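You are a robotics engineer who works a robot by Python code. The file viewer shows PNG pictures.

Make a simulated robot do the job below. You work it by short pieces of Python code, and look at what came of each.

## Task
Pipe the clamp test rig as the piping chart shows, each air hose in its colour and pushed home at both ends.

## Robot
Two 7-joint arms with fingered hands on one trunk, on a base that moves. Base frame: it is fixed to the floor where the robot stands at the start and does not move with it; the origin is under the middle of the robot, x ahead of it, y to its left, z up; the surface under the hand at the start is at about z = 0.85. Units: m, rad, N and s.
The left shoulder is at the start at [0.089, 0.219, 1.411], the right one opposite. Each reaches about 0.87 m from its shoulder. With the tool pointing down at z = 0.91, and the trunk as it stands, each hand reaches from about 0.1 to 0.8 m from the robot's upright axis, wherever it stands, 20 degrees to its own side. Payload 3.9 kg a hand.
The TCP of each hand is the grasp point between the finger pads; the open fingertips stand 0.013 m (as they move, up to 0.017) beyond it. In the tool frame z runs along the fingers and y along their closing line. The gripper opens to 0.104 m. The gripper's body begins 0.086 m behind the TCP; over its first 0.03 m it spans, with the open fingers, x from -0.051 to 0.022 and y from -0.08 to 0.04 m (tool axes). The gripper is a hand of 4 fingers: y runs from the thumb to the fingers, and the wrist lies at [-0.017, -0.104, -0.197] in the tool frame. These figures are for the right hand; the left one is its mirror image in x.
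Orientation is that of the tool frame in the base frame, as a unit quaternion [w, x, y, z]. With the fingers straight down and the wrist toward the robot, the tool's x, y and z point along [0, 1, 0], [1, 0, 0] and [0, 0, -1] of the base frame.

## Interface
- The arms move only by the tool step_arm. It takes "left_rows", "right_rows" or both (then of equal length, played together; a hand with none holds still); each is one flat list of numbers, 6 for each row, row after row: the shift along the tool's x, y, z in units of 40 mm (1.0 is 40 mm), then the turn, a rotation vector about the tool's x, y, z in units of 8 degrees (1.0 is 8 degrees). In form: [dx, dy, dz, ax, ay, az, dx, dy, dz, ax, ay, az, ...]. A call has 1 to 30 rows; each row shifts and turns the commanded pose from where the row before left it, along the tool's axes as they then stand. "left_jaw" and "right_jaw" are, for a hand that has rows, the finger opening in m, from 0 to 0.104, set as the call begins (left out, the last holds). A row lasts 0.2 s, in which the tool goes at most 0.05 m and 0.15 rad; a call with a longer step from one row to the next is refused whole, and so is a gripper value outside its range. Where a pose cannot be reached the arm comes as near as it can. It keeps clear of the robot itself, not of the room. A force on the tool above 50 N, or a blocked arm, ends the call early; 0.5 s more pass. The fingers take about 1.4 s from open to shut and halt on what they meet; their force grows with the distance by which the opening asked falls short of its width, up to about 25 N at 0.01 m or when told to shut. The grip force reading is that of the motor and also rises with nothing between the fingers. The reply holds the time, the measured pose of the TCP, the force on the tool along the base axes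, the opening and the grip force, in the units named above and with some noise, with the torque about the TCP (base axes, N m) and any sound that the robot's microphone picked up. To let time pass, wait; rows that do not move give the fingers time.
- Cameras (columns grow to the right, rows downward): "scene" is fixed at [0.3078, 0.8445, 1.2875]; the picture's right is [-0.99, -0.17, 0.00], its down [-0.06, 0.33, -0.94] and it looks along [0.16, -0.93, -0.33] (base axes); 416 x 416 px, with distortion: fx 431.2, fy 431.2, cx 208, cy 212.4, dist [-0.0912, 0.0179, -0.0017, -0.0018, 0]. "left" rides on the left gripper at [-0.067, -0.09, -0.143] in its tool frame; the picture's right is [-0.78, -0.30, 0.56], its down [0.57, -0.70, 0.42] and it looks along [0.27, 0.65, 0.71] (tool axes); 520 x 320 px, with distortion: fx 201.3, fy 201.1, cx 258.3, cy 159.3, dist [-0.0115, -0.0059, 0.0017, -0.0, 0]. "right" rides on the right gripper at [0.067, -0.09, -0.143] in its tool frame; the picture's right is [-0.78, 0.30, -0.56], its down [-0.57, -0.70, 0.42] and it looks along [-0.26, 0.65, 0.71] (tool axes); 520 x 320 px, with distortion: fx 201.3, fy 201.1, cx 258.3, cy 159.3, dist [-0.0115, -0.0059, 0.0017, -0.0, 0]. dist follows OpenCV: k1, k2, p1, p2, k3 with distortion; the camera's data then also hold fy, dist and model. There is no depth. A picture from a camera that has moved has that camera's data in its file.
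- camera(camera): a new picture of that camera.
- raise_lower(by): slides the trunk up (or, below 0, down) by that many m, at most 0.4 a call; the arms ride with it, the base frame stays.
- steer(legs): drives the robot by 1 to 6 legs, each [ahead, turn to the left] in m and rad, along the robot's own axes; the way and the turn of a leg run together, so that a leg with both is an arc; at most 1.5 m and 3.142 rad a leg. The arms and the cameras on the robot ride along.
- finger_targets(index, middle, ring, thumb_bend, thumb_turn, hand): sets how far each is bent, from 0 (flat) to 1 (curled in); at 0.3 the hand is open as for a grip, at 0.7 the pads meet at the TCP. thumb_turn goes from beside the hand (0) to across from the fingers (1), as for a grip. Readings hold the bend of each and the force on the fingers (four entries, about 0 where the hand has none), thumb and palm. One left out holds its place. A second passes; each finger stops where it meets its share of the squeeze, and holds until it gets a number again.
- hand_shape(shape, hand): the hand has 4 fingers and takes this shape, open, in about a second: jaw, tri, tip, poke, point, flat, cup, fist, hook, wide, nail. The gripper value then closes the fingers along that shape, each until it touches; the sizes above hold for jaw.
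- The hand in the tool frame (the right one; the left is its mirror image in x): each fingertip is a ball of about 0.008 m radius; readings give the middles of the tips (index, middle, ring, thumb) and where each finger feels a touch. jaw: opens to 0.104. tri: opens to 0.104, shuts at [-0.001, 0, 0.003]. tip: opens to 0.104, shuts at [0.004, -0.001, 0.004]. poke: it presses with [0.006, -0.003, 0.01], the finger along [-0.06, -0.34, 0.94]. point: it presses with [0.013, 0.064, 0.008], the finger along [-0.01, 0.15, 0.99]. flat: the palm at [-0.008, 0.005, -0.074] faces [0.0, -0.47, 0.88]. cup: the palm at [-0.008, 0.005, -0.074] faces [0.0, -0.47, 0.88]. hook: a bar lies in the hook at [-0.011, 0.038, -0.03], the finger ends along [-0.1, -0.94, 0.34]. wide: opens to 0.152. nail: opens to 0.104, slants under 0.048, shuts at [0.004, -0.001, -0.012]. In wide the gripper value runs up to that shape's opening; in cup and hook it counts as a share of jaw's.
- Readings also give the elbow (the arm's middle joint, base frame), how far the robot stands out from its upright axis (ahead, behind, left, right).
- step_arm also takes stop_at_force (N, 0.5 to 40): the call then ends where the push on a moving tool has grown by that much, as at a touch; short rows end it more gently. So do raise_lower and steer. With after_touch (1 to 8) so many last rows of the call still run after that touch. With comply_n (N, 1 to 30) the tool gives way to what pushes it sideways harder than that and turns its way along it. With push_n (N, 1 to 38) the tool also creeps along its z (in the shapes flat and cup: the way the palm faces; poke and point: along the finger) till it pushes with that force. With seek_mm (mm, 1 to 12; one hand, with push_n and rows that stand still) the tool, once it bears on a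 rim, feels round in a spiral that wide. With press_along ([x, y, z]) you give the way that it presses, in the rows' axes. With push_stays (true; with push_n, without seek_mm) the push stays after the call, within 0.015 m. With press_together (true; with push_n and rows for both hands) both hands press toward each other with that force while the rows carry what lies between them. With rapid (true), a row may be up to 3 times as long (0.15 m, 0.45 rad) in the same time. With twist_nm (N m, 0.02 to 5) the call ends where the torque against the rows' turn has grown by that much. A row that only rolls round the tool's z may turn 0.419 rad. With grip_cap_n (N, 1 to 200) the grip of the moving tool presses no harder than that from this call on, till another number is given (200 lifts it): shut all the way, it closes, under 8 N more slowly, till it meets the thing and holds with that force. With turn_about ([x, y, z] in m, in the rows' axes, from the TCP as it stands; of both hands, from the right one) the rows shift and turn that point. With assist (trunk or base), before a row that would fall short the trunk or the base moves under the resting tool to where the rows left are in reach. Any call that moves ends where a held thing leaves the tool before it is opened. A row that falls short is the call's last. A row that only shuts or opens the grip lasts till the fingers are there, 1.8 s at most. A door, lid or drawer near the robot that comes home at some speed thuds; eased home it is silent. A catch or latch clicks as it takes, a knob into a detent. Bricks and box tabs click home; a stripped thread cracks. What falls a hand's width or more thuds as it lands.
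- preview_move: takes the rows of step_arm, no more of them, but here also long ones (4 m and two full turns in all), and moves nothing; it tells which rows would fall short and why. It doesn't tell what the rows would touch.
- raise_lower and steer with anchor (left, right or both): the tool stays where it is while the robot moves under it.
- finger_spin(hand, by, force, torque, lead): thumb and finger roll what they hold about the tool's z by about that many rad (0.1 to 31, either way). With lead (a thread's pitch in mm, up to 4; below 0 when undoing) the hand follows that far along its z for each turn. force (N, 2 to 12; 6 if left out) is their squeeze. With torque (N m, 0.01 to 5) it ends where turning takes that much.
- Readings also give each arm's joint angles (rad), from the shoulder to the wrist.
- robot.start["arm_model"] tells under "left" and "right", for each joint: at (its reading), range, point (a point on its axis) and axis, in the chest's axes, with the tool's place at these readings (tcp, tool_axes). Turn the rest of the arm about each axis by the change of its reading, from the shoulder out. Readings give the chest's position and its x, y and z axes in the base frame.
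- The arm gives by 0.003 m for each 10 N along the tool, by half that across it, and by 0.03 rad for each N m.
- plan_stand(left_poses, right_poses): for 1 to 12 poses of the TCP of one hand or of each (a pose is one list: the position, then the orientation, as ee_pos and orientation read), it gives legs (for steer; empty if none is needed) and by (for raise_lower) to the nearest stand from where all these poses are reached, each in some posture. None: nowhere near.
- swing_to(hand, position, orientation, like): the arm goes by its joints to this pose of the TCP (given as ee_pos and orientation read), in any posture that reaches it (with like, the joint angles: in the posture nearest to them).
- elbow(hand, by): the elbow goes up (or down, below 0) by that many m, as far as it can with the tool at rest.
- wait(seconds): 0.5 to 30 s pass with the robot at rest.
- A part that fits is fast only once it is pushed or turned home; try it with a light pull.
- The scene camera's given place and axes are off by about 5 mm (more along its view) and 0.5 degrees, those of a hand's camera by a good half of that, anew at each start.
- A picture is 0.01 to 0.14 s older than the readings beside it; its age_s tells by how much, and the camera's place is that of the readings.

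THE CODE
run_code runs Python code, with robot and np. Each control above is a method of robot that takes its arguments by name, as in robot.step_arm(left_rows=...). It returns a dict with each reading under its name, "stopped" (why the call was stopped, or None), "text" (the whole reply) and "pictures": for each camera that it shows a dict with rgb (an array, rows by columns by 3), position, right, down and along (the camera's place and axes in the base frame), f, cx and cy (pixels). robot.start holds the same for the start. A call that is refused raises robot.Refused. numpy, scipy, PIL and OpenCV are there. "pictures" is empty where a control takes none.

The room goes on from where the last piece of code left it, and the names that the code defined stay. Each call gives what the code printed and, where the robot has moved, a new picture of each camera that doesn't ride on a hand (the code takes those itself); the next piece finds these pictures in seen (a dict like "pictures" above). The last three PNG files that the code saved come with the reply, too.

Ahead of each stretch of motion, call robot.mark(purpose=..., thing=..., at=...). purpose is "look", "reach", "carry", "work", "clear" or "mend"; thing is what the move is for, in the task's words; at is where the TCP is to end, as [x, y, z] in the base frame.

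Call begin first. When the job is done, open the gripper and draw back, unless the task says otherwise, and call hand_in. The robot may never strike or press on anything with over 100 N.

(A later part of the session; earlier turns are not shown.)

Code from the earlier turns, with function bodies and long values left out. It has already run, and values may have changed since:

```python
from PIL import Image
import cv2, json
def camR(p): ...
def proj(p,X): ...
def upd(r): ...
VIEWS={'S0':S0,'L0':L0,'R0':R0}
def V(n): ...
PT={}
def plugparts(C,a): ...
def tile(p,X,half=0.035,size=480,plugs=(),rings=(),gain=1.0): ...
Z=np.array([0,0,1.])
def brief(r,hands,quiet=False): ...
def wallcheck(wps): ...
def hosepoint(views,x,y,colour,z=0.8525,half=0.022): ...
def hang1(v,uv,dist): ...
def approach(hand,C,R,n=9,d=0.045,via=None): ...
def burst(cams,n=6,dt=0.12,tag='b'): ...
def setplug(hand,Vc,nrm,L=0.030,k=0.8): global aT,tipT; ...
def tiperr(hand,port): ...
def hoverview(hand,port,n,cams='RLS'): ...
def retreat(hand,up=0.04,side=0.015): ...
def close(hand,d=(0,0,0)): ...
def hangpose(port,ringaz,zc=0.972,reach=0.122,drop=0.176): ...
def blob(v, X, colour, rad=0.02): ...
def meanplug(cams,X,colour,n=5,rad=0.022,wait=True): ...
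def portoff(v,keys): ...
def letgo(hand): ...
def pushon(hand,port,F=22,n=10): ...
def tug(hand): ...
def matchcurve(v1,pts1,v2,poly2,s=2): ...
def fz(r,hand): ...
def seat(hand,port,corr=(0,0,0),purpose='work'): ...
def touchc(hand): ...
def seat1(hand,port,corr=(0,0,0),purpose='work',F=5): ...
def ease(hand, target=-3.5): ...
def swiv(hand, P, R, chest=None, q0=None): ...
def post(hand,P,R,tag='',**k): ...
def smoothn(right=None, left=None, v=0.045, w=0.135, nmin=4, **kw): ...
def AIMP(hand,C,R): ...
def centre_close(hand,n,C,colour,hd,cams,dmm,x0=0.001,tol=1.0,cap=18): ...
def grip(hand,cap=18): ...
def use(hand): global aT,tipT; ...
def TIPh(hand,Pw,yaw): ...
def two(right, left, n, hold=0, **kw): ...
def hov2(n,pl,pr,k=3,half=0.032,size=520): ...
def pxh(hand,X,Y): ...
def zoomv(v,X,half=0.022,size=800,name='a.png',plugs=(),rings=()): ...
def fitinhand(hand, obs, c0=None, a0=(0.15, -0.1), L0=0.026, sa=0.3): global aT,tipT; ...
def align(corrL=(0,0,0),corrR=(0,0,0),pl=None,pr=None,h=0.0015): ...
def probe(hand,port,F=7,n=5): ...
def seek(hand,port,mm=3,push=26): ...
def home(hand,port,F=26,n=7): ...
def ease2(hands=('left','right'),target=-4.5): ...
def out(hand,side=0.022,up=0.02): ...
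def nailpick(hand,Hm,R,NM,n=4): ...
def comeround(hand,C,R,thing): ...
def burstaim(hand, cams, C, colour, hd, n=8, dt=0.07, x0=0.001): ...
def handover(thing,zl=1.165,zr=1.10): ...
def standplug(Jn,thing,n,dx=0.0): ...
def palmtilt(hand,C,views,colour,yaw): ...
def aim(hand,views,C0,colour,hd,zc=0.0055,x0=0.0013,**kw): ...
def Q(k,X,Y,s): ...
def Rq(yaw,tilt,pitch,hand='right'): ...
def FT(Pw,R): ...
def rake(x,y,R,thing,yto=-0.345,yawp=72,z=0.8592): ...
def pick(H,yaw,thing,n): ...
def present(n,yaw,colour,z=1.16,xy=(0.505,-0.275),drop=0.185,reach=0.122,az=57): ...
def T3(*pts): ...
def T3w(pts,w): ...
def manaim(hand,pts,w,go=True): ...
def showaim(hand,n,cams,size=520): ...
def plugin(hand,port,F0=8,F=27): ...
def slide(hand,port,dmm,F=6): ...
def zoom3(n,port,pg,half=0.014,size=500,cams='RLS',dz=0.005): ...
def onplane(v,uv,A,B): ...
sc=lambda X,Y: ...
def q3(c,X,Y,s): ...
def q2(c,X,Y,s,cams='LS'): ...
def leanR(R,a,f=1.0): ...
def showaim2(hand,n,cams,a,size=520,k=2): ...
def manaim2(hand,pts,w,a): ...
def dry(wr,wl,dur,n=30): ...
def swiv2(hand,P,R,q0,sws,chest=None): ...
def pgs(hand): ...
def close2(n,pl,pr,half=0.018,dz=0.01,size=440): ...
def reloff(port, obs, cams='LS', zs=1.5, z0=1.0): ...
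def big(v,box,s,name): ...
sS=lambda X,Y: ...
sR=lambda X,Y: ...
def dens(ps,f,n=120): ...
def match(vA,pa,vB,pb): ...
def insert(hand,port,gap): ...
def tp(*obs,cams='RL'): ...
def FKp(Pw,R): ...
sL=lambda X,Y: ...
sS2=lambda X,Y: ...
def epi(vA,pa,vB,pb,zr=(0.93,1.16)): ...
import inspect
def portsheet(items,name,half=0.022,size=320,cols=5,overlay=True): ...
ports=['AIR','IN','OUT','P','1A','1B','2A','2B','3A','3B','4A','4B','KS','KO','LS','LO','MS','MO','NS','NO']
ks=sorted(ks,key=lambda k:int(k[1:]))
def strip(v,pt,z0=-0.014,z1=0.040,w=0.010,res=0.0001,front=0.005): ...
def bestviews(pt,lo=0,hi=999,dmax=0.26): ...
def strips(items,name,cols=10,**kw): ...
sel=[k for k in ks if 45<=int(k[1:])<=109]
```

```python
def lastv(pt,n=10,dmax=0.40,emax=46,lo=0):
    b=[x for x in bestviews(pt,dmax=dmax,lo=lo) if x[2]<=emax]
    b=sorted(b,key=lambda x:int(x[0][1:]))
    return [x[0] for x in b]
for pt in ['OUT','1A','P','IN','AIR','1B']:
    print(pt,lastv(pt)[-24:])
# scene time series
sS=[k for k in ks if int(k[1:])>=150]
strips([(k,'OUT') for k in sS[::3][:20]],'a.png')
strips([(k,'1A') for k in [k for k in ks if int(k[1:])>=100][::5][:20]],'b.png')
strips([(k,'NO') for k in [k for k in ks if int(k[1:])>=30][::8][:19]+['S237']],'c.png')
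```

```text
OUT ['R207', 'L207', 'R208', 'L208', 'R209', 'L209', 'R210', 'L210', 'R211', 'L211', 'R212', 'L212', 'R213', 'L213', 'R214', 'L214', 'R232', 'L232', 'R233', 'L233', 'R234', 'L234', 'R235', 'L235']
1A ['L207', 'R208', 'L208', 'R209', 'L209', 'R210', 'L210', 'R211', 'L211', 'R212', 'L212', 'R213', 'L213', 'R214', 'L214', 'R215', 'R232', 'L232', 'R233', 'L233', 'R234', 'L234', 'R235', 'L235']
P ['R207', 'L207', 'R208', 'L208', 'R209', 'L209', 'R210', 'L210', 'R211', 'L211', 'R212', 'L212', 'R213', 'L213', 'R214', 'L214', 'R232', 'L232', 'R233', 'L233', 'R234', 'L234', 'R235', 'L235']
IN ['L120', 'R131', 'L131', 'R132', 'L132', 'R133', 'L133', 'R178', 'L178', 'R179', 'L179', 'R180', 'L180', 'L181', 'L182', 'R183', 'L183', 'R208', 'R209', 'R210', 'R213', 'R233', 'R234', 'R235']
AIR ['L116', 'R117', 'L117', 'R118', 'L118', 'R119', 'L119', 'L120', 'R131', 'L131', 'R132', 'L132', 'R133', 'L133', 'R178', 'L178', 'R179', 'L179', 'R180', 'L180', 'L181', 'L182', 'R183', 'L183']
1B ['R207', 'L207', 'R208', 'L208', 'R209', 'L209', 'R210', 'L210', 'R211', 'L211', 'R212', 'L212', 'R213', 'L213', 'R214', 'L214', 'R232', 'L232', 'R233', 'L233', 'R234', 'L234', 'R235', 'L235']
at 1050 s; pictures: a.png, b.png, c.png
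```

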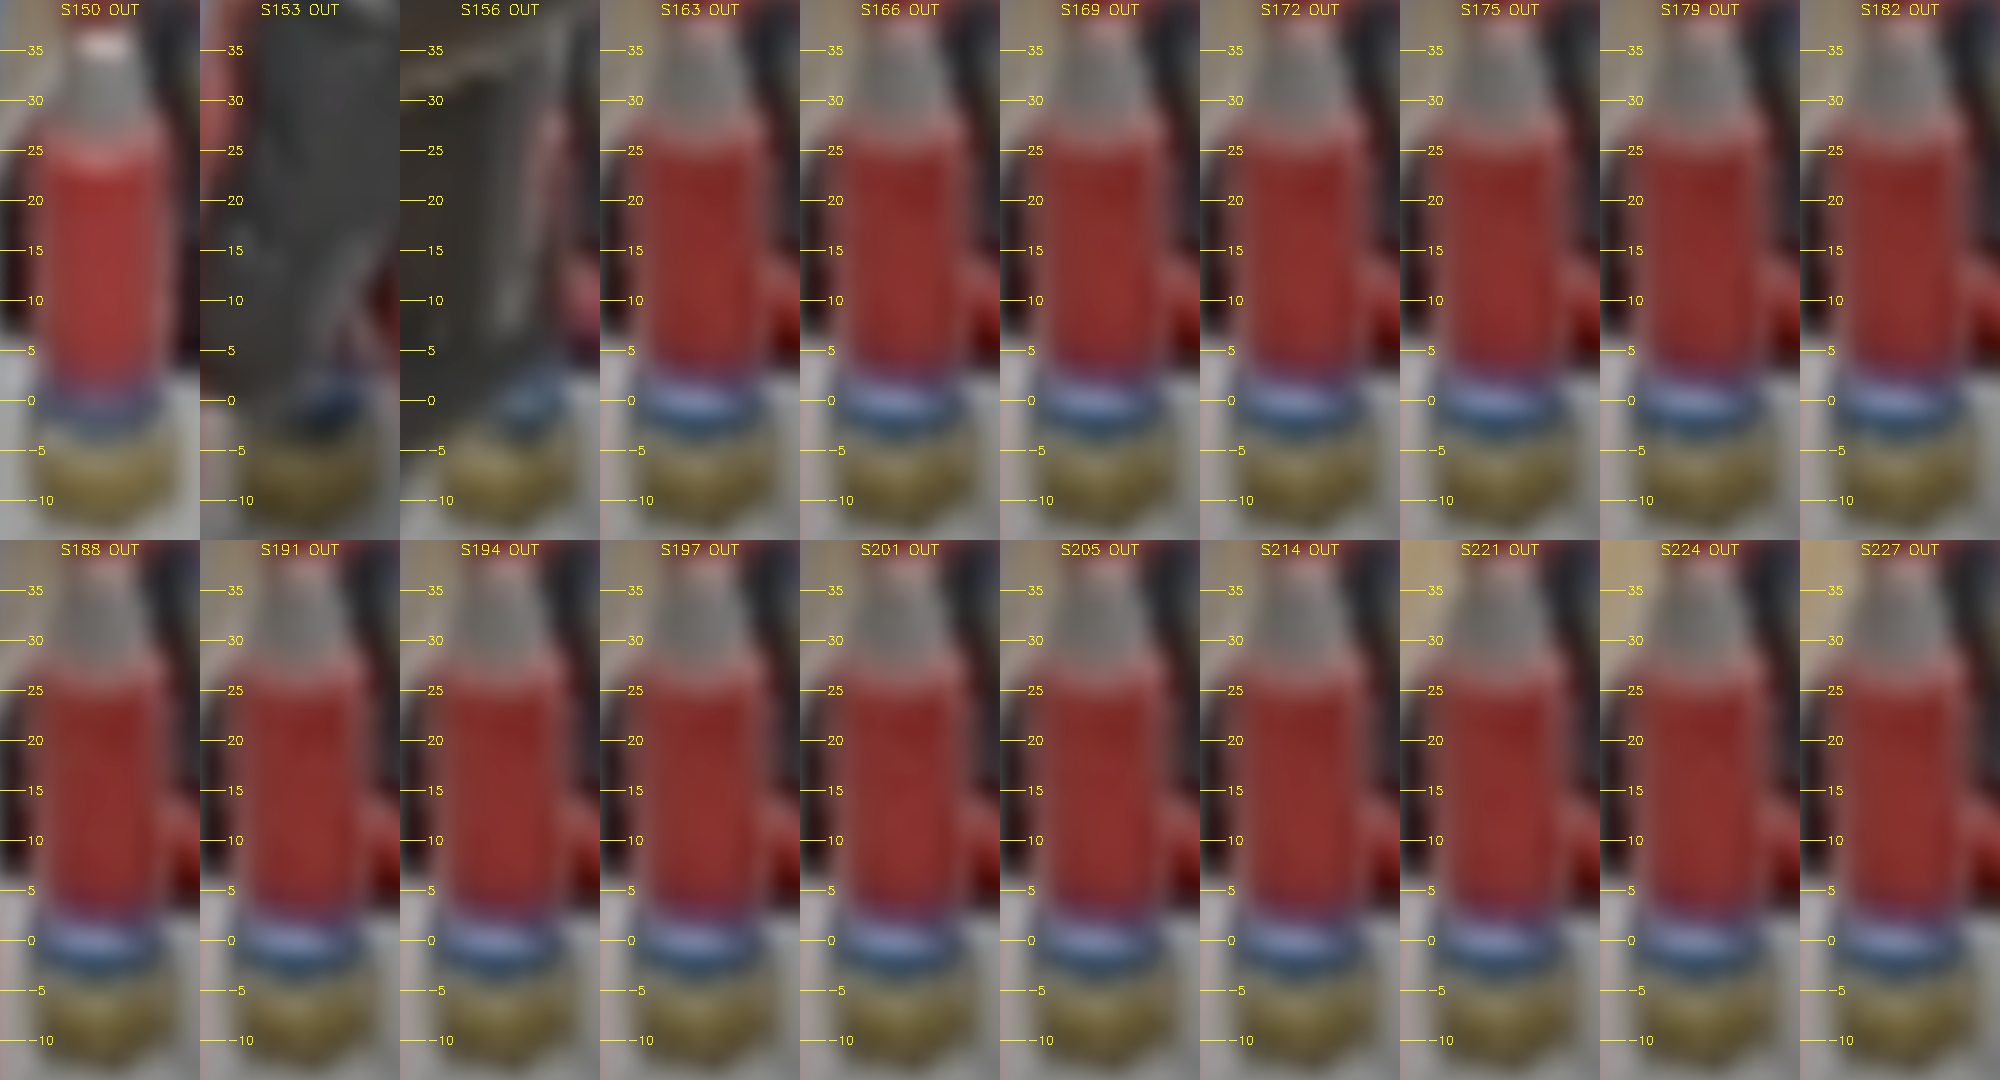

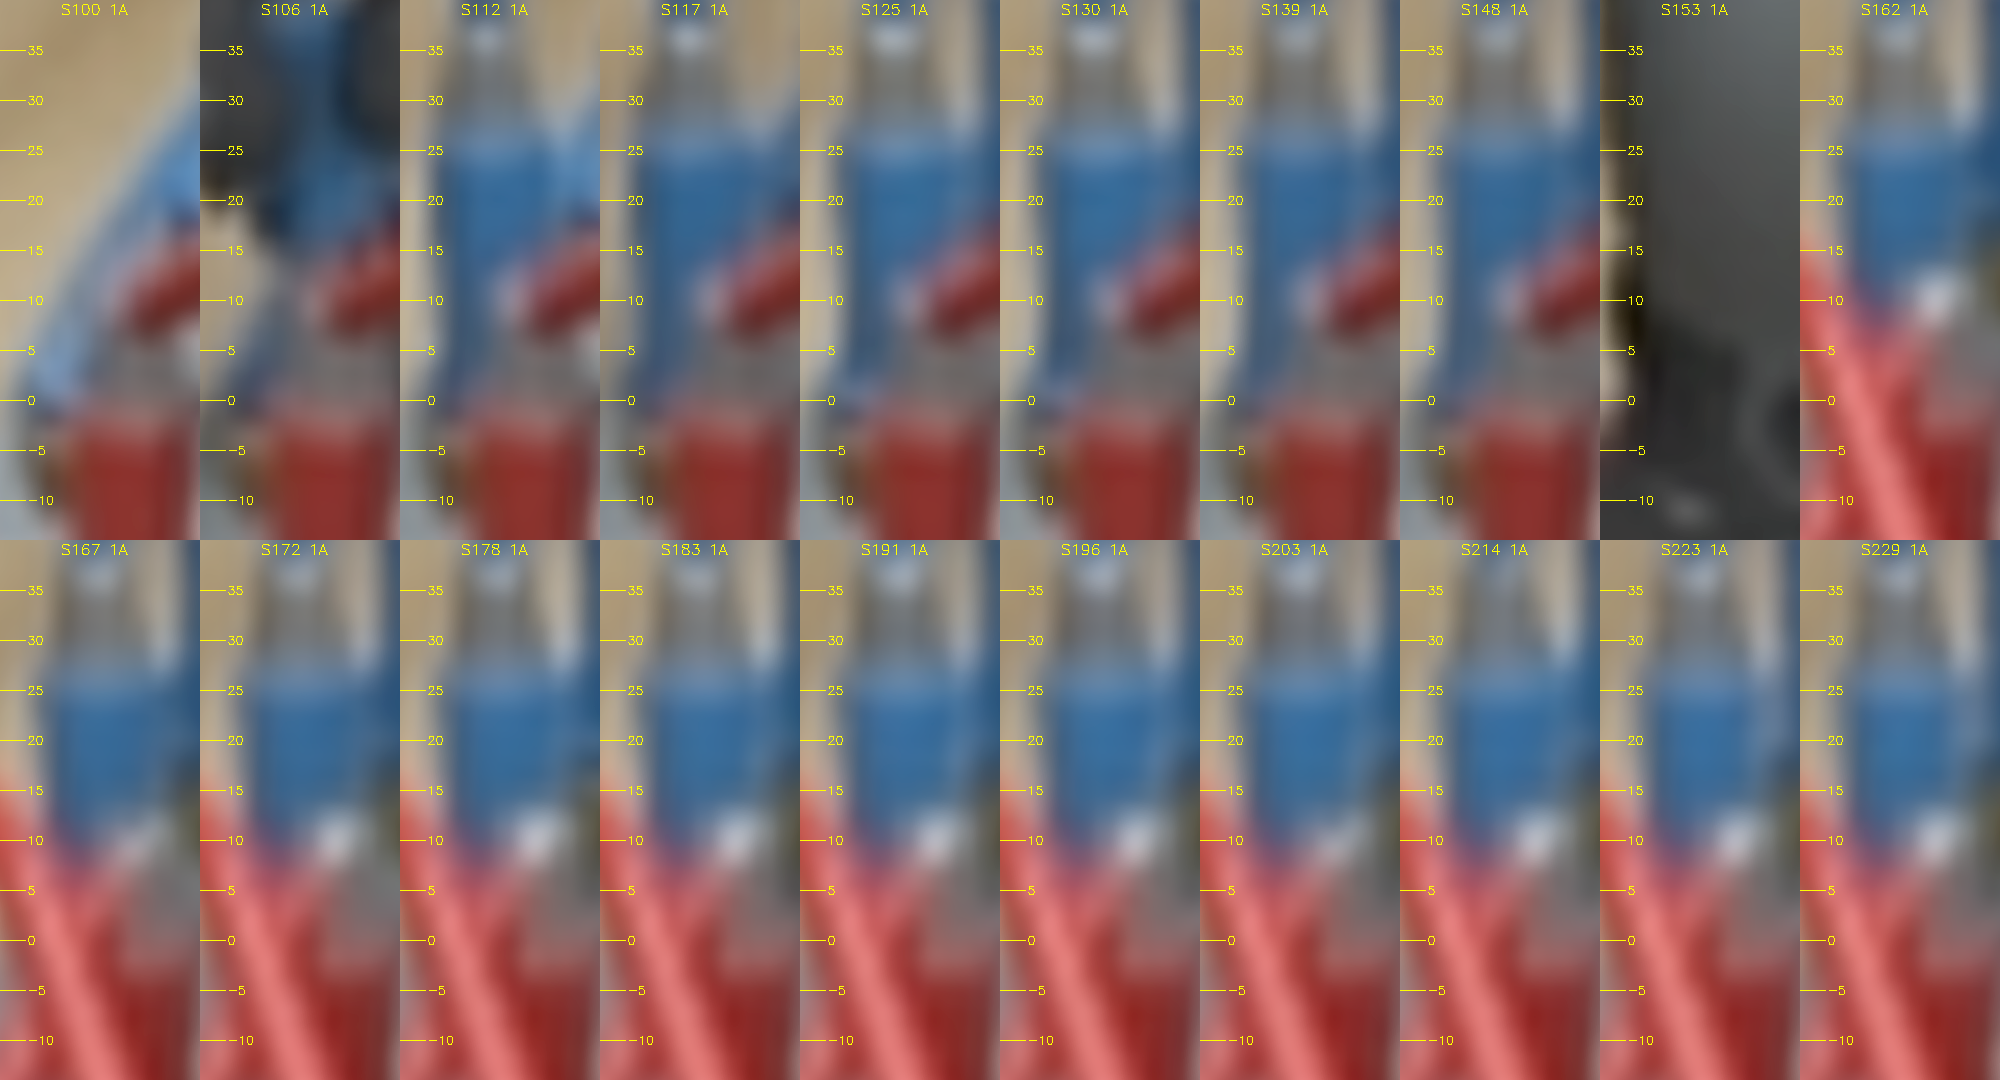

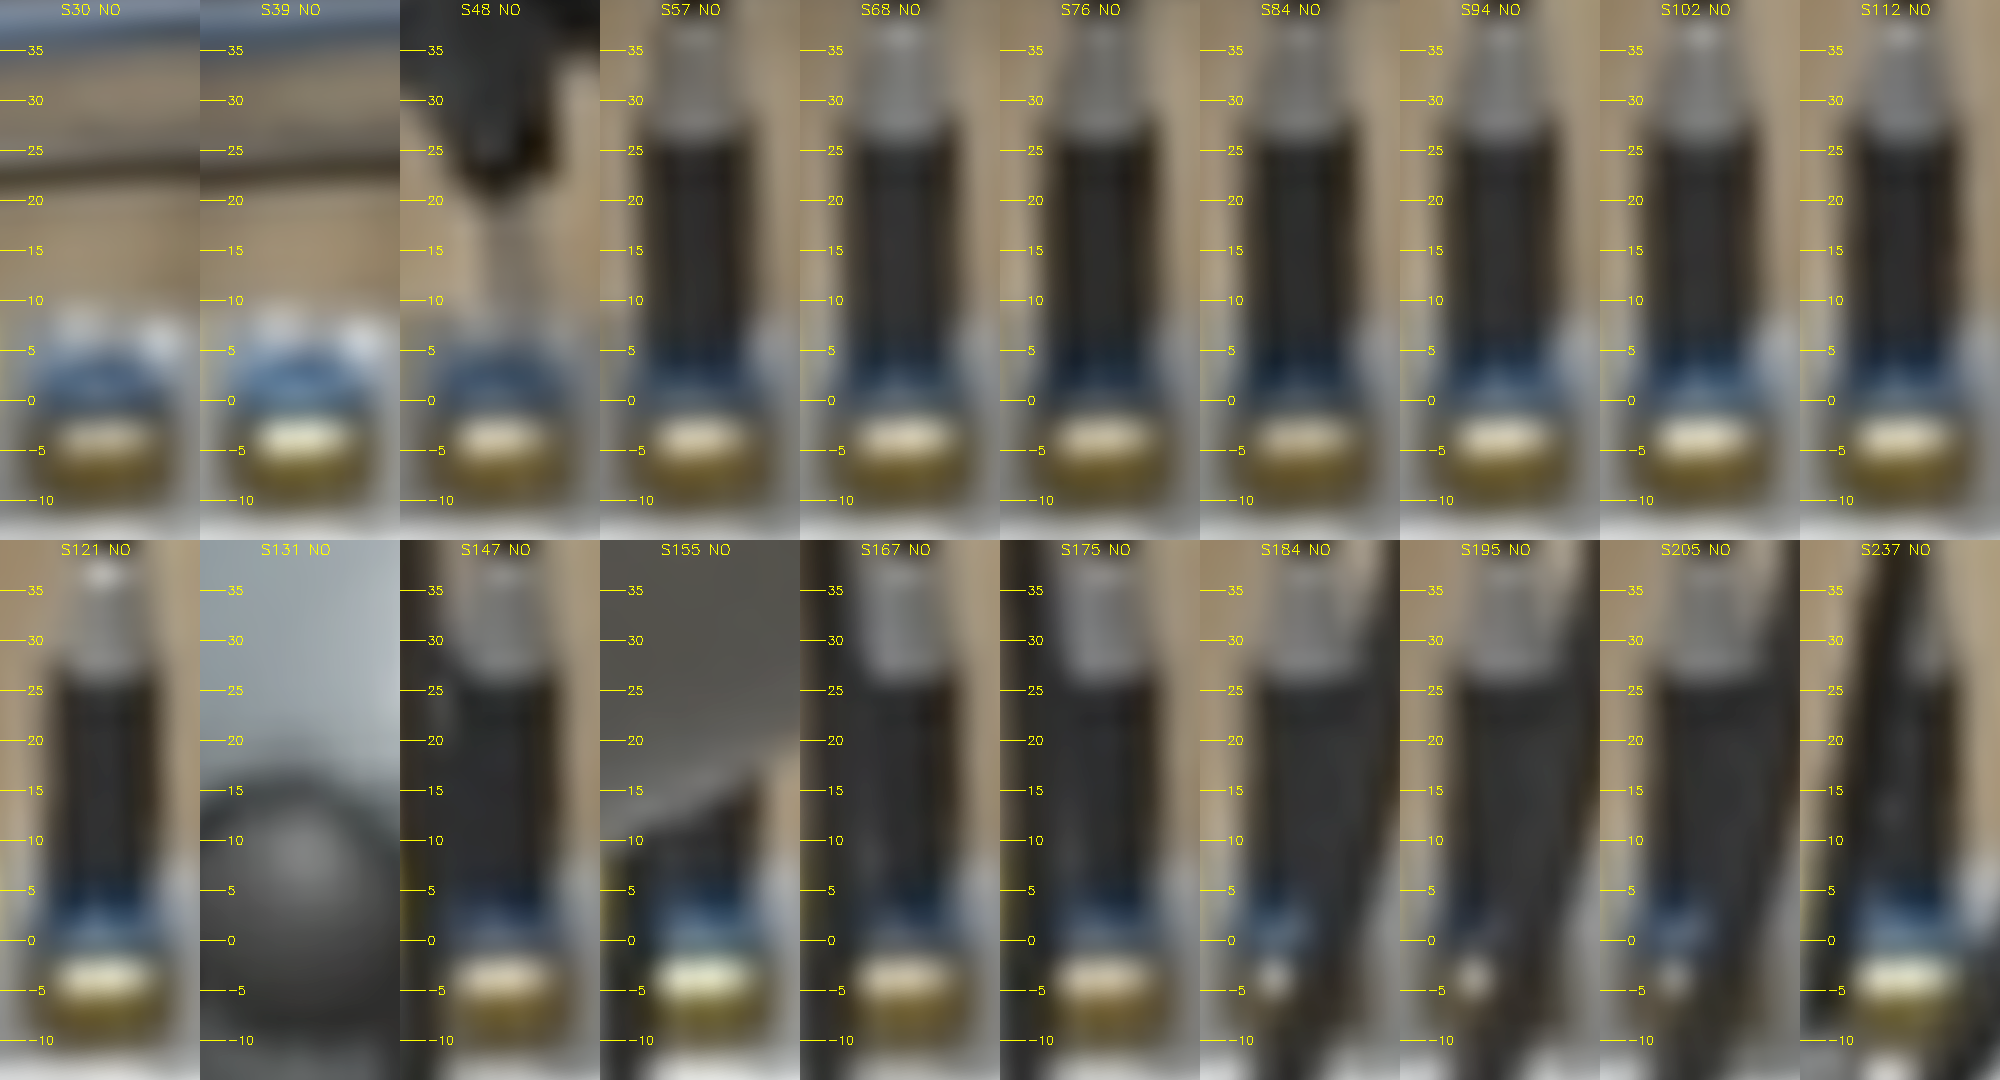

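```python
it=[(v,'OUT') for v in ['R208','R210','R213','L209','L213']]+[(v,'1A') for v in ['R209','R211','R213','R215','R216']]+[(v,'P') for v in ['R209','R211','R213','L209','L213']]+[(v,'1B') for v in ['R211','R213','R214','L213','L235']]
strips(it,'a.png')
it=[(v,'2A') for v in ['R213','R215','R216','R235']]+[(v,'2B') for v in ['R211','R213','R215']]+[(v,'3B') for v in ['R211','R213','R231']]+[(v,'4B') for v in ['R216','R231','R237']]+[(v,'4A') for v in ['R237']]+[(v,'NS') for v in ['L235','R237']]+[(v,'NO') for v in ['R237']]+[('R237','MS'),('R237','MO'),('R237','LS')]
strips(it,'b.png')
```

```text
at 1050 s; pictures: a.png, b.png
```

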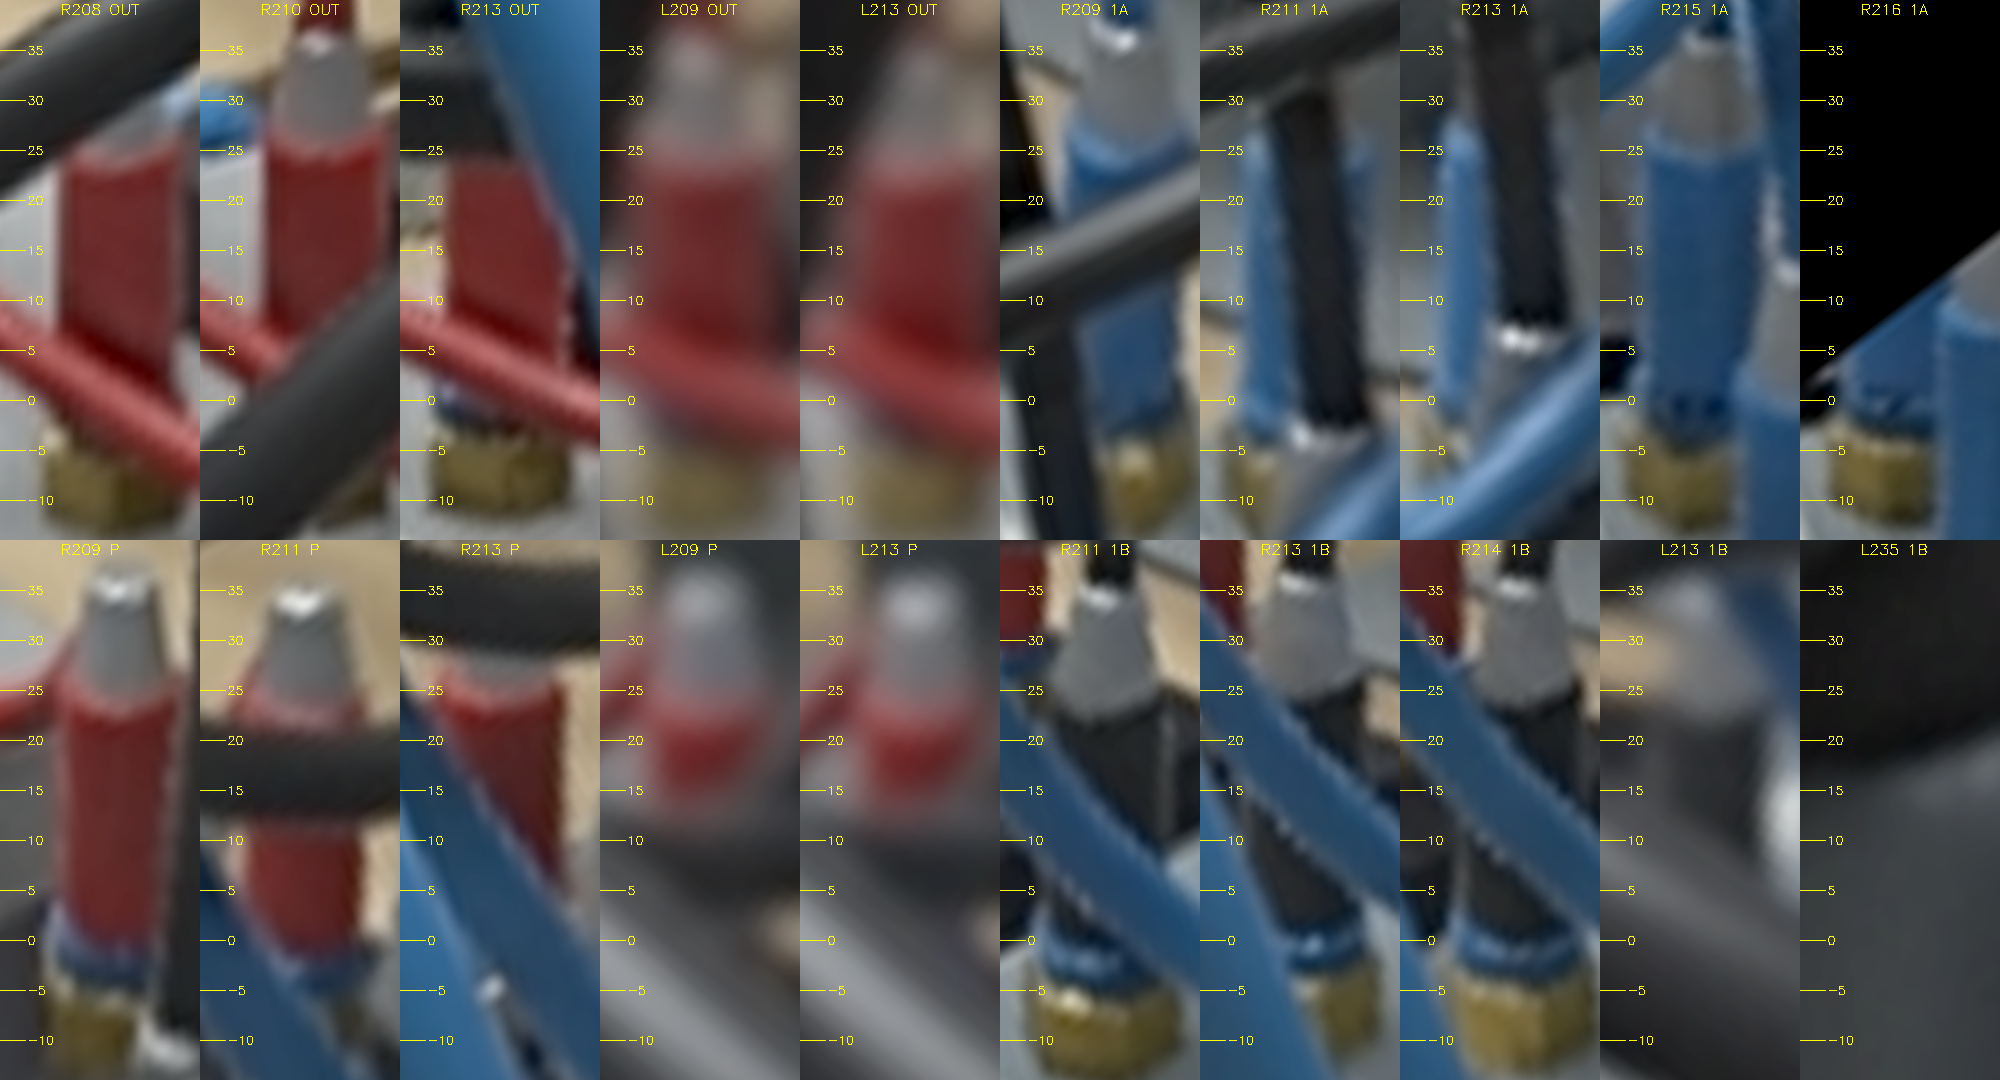

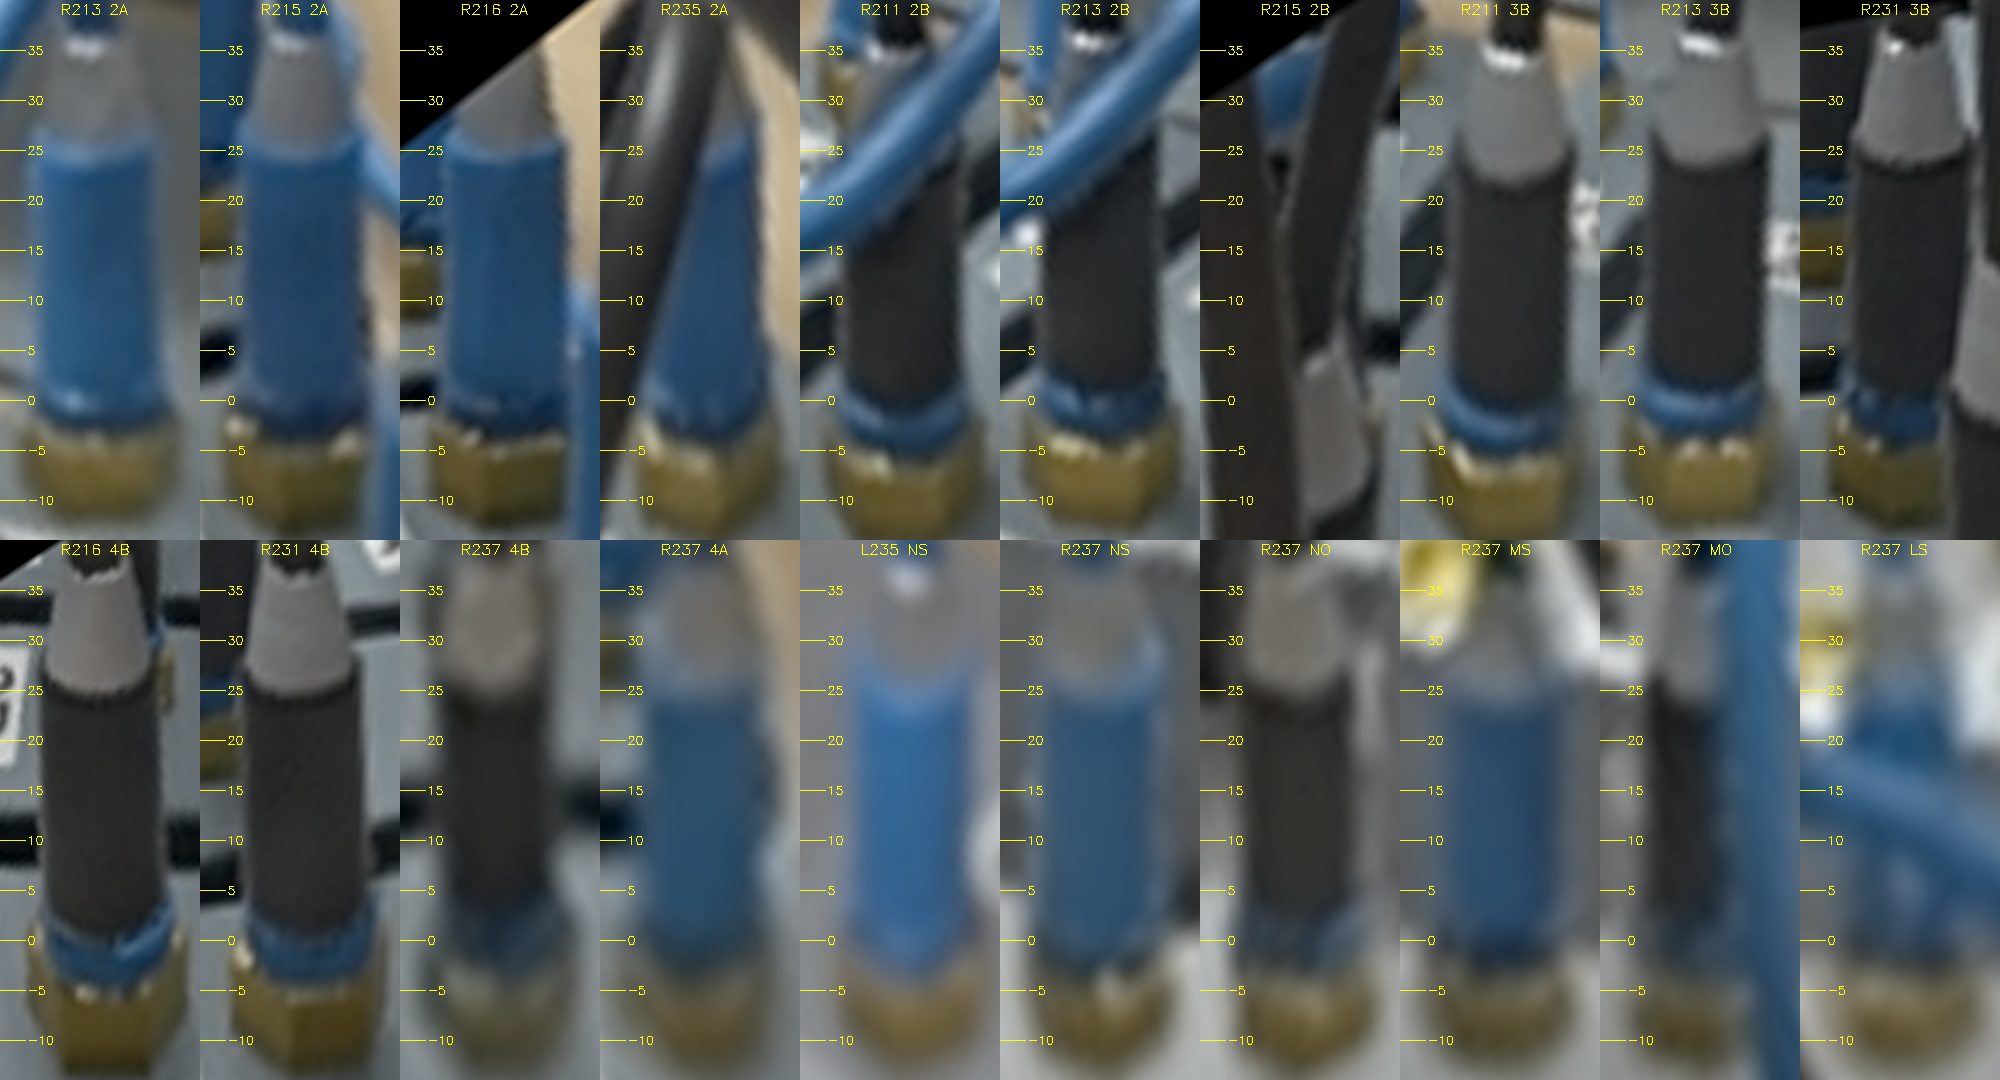

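```python
def wide(views,X,name,half=0.08,size=520,cols=3,gain=1.4):
    ims=[]
    for v in views:
        if v not in VIEWS: continue
        im,g=tile(V(v),X,half=half,size=size,gain=gain)
        im=np.ascontiguousarray(im)
        if im.shape[:2]!=(size,size): im=cv2.resize(im,(size,size))
        cv2.putText(im,v,(4,14),0,0.5,(255,255,0),1);ims.append(im)
    while len(ims)%cols: ims.append(np.zeros_like(ims[0]))
    Image.fromarray(np.vstack([np.hstack(ims[i:i+cols]) for i in range(0,len(ims),cols)])).save(name)
wide(['R116','R118','R119','R120','S116','S118','S119','S121'],PT['3A']+Z*0.03+[0,0.02,0],'a.png',cols=4,size=480)
wide(['S151','S152','S153','S154','S155','S156','S161','R154','R156','L154','L156','R157'],PT['OUT']+Z*0.03+[0,0.02,0],'b.png',cols=4,size=480)
```

```text
at 1050 s; pictures: a.png, b.png
```

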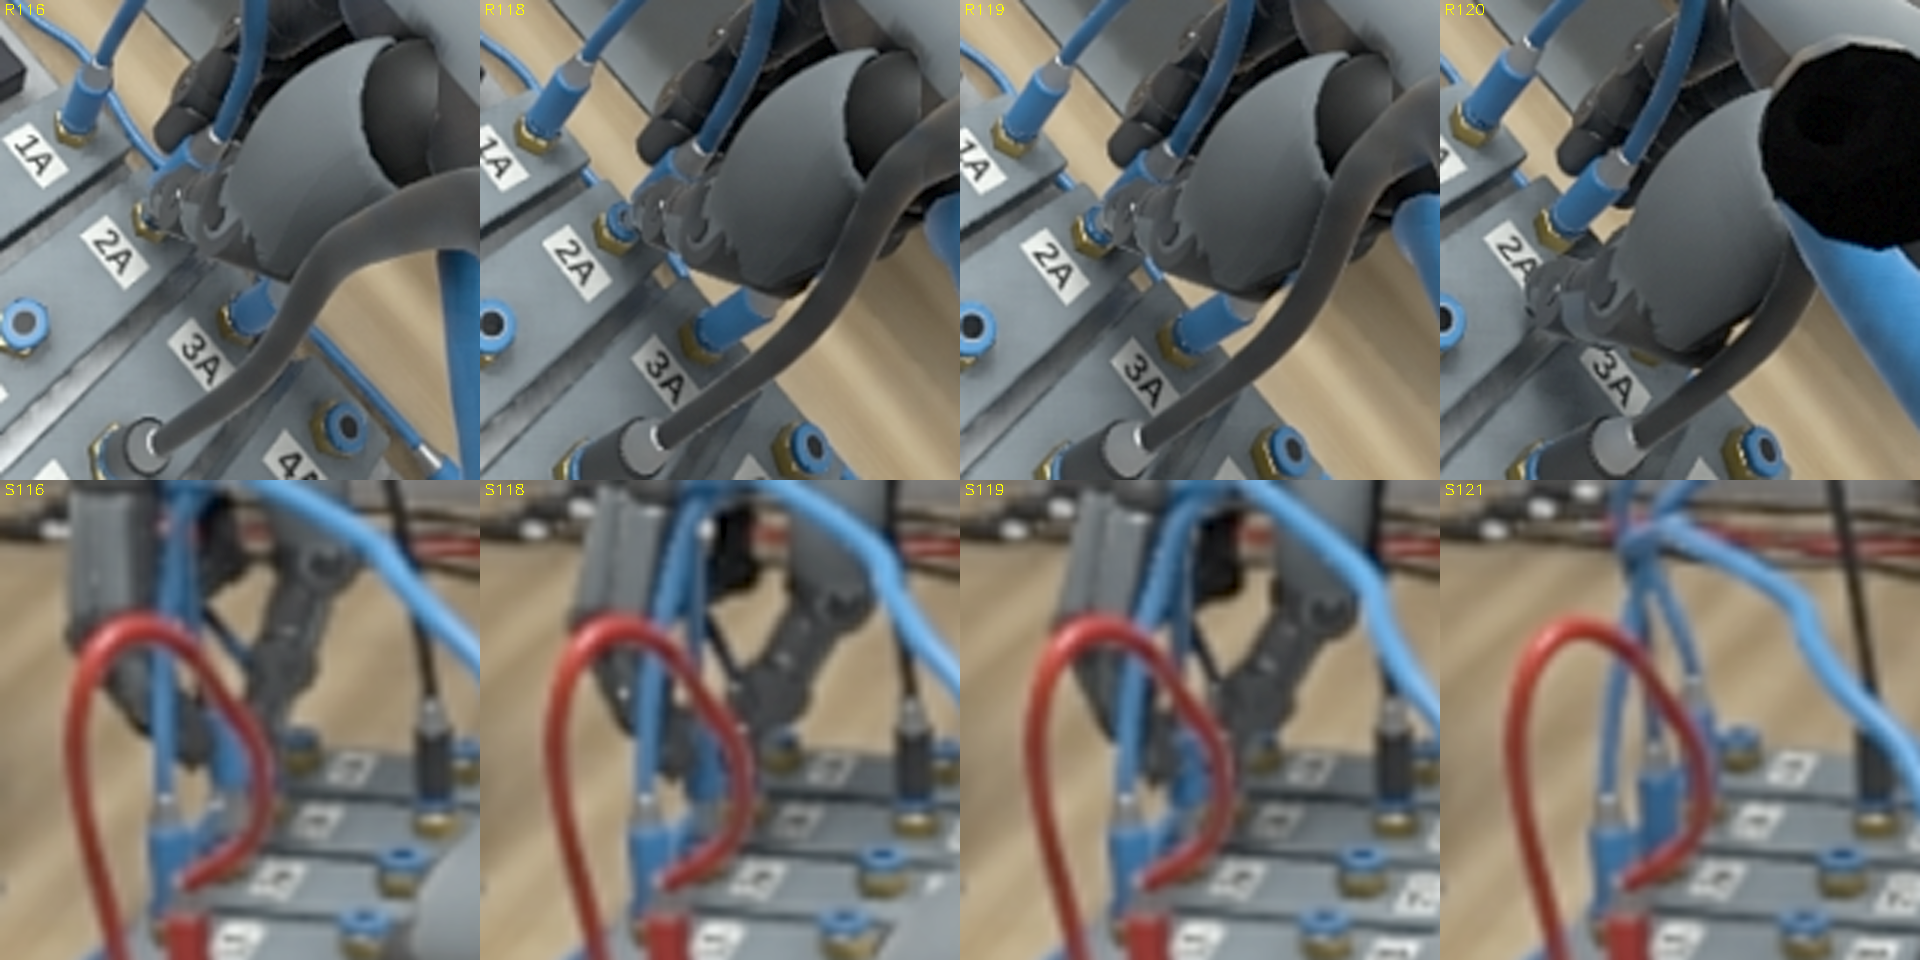

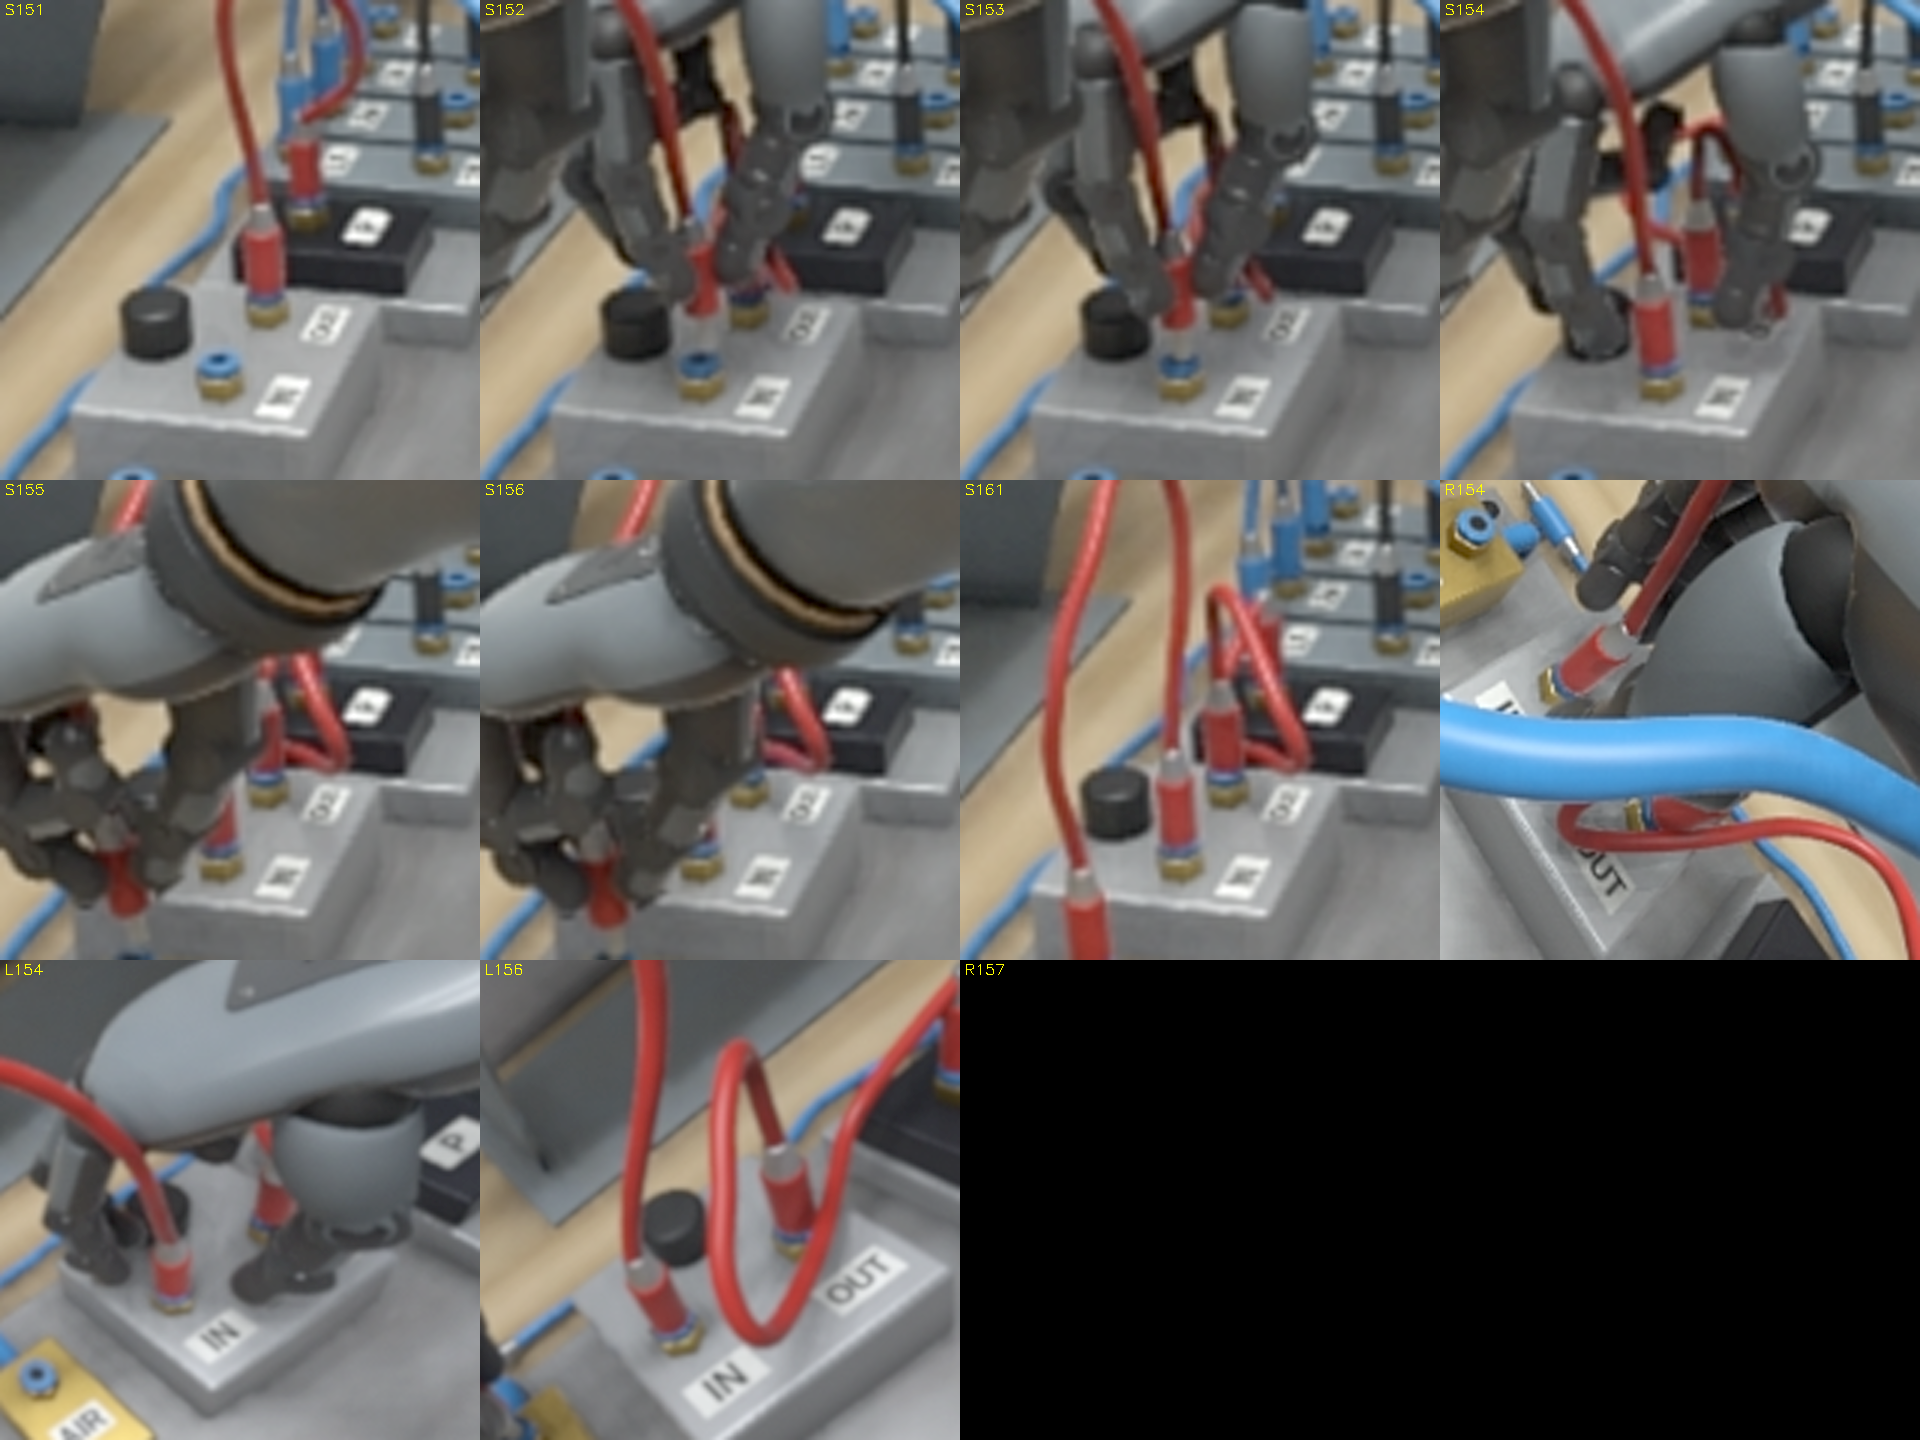

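```python
def gridded(v,box,s,name,step=10,gain=1.3):
    im=Image.fromarray(V(v)['rgb']).crop(box);im=np.array(im.resize((im.width*s,im.height*s),Image.BICUBIC))
    im=(255*(im/255.)**(1/gain)).astype(np.uint8).copy()
    for u in range((box[0]//step+1)*step,box[2],step):
        x=int((u-box[0]+0.5)*s);cv2.putText(im,str(u),(x-12,12),0,0.4,(255,255,0),1)
        for w in range((box[1]//step+1)*step,box[3],step):
            y=int((w-box[1]+0.5)*s);cv2.circle(im,(x,y),1,(0,255,0),-1)
    for w in range((box[1]//step+1)*step,box[3],step):
        y=int((w-box[1]+0.5)*s);cv2.putText(im,str(w),(0,y+4),0,0.4,(255,255,0),1)
    Image.fromarray(im).save(name)
gridded('S237',(100,148,285,335),8,'a.png')
gridded('L237',(245,55,470,320),6,'b.png')
gridded('R237',(150,0,320,145),10,'c.png')
```

```text
at 1050 s; pictures: a.png, b.png, c.png
```

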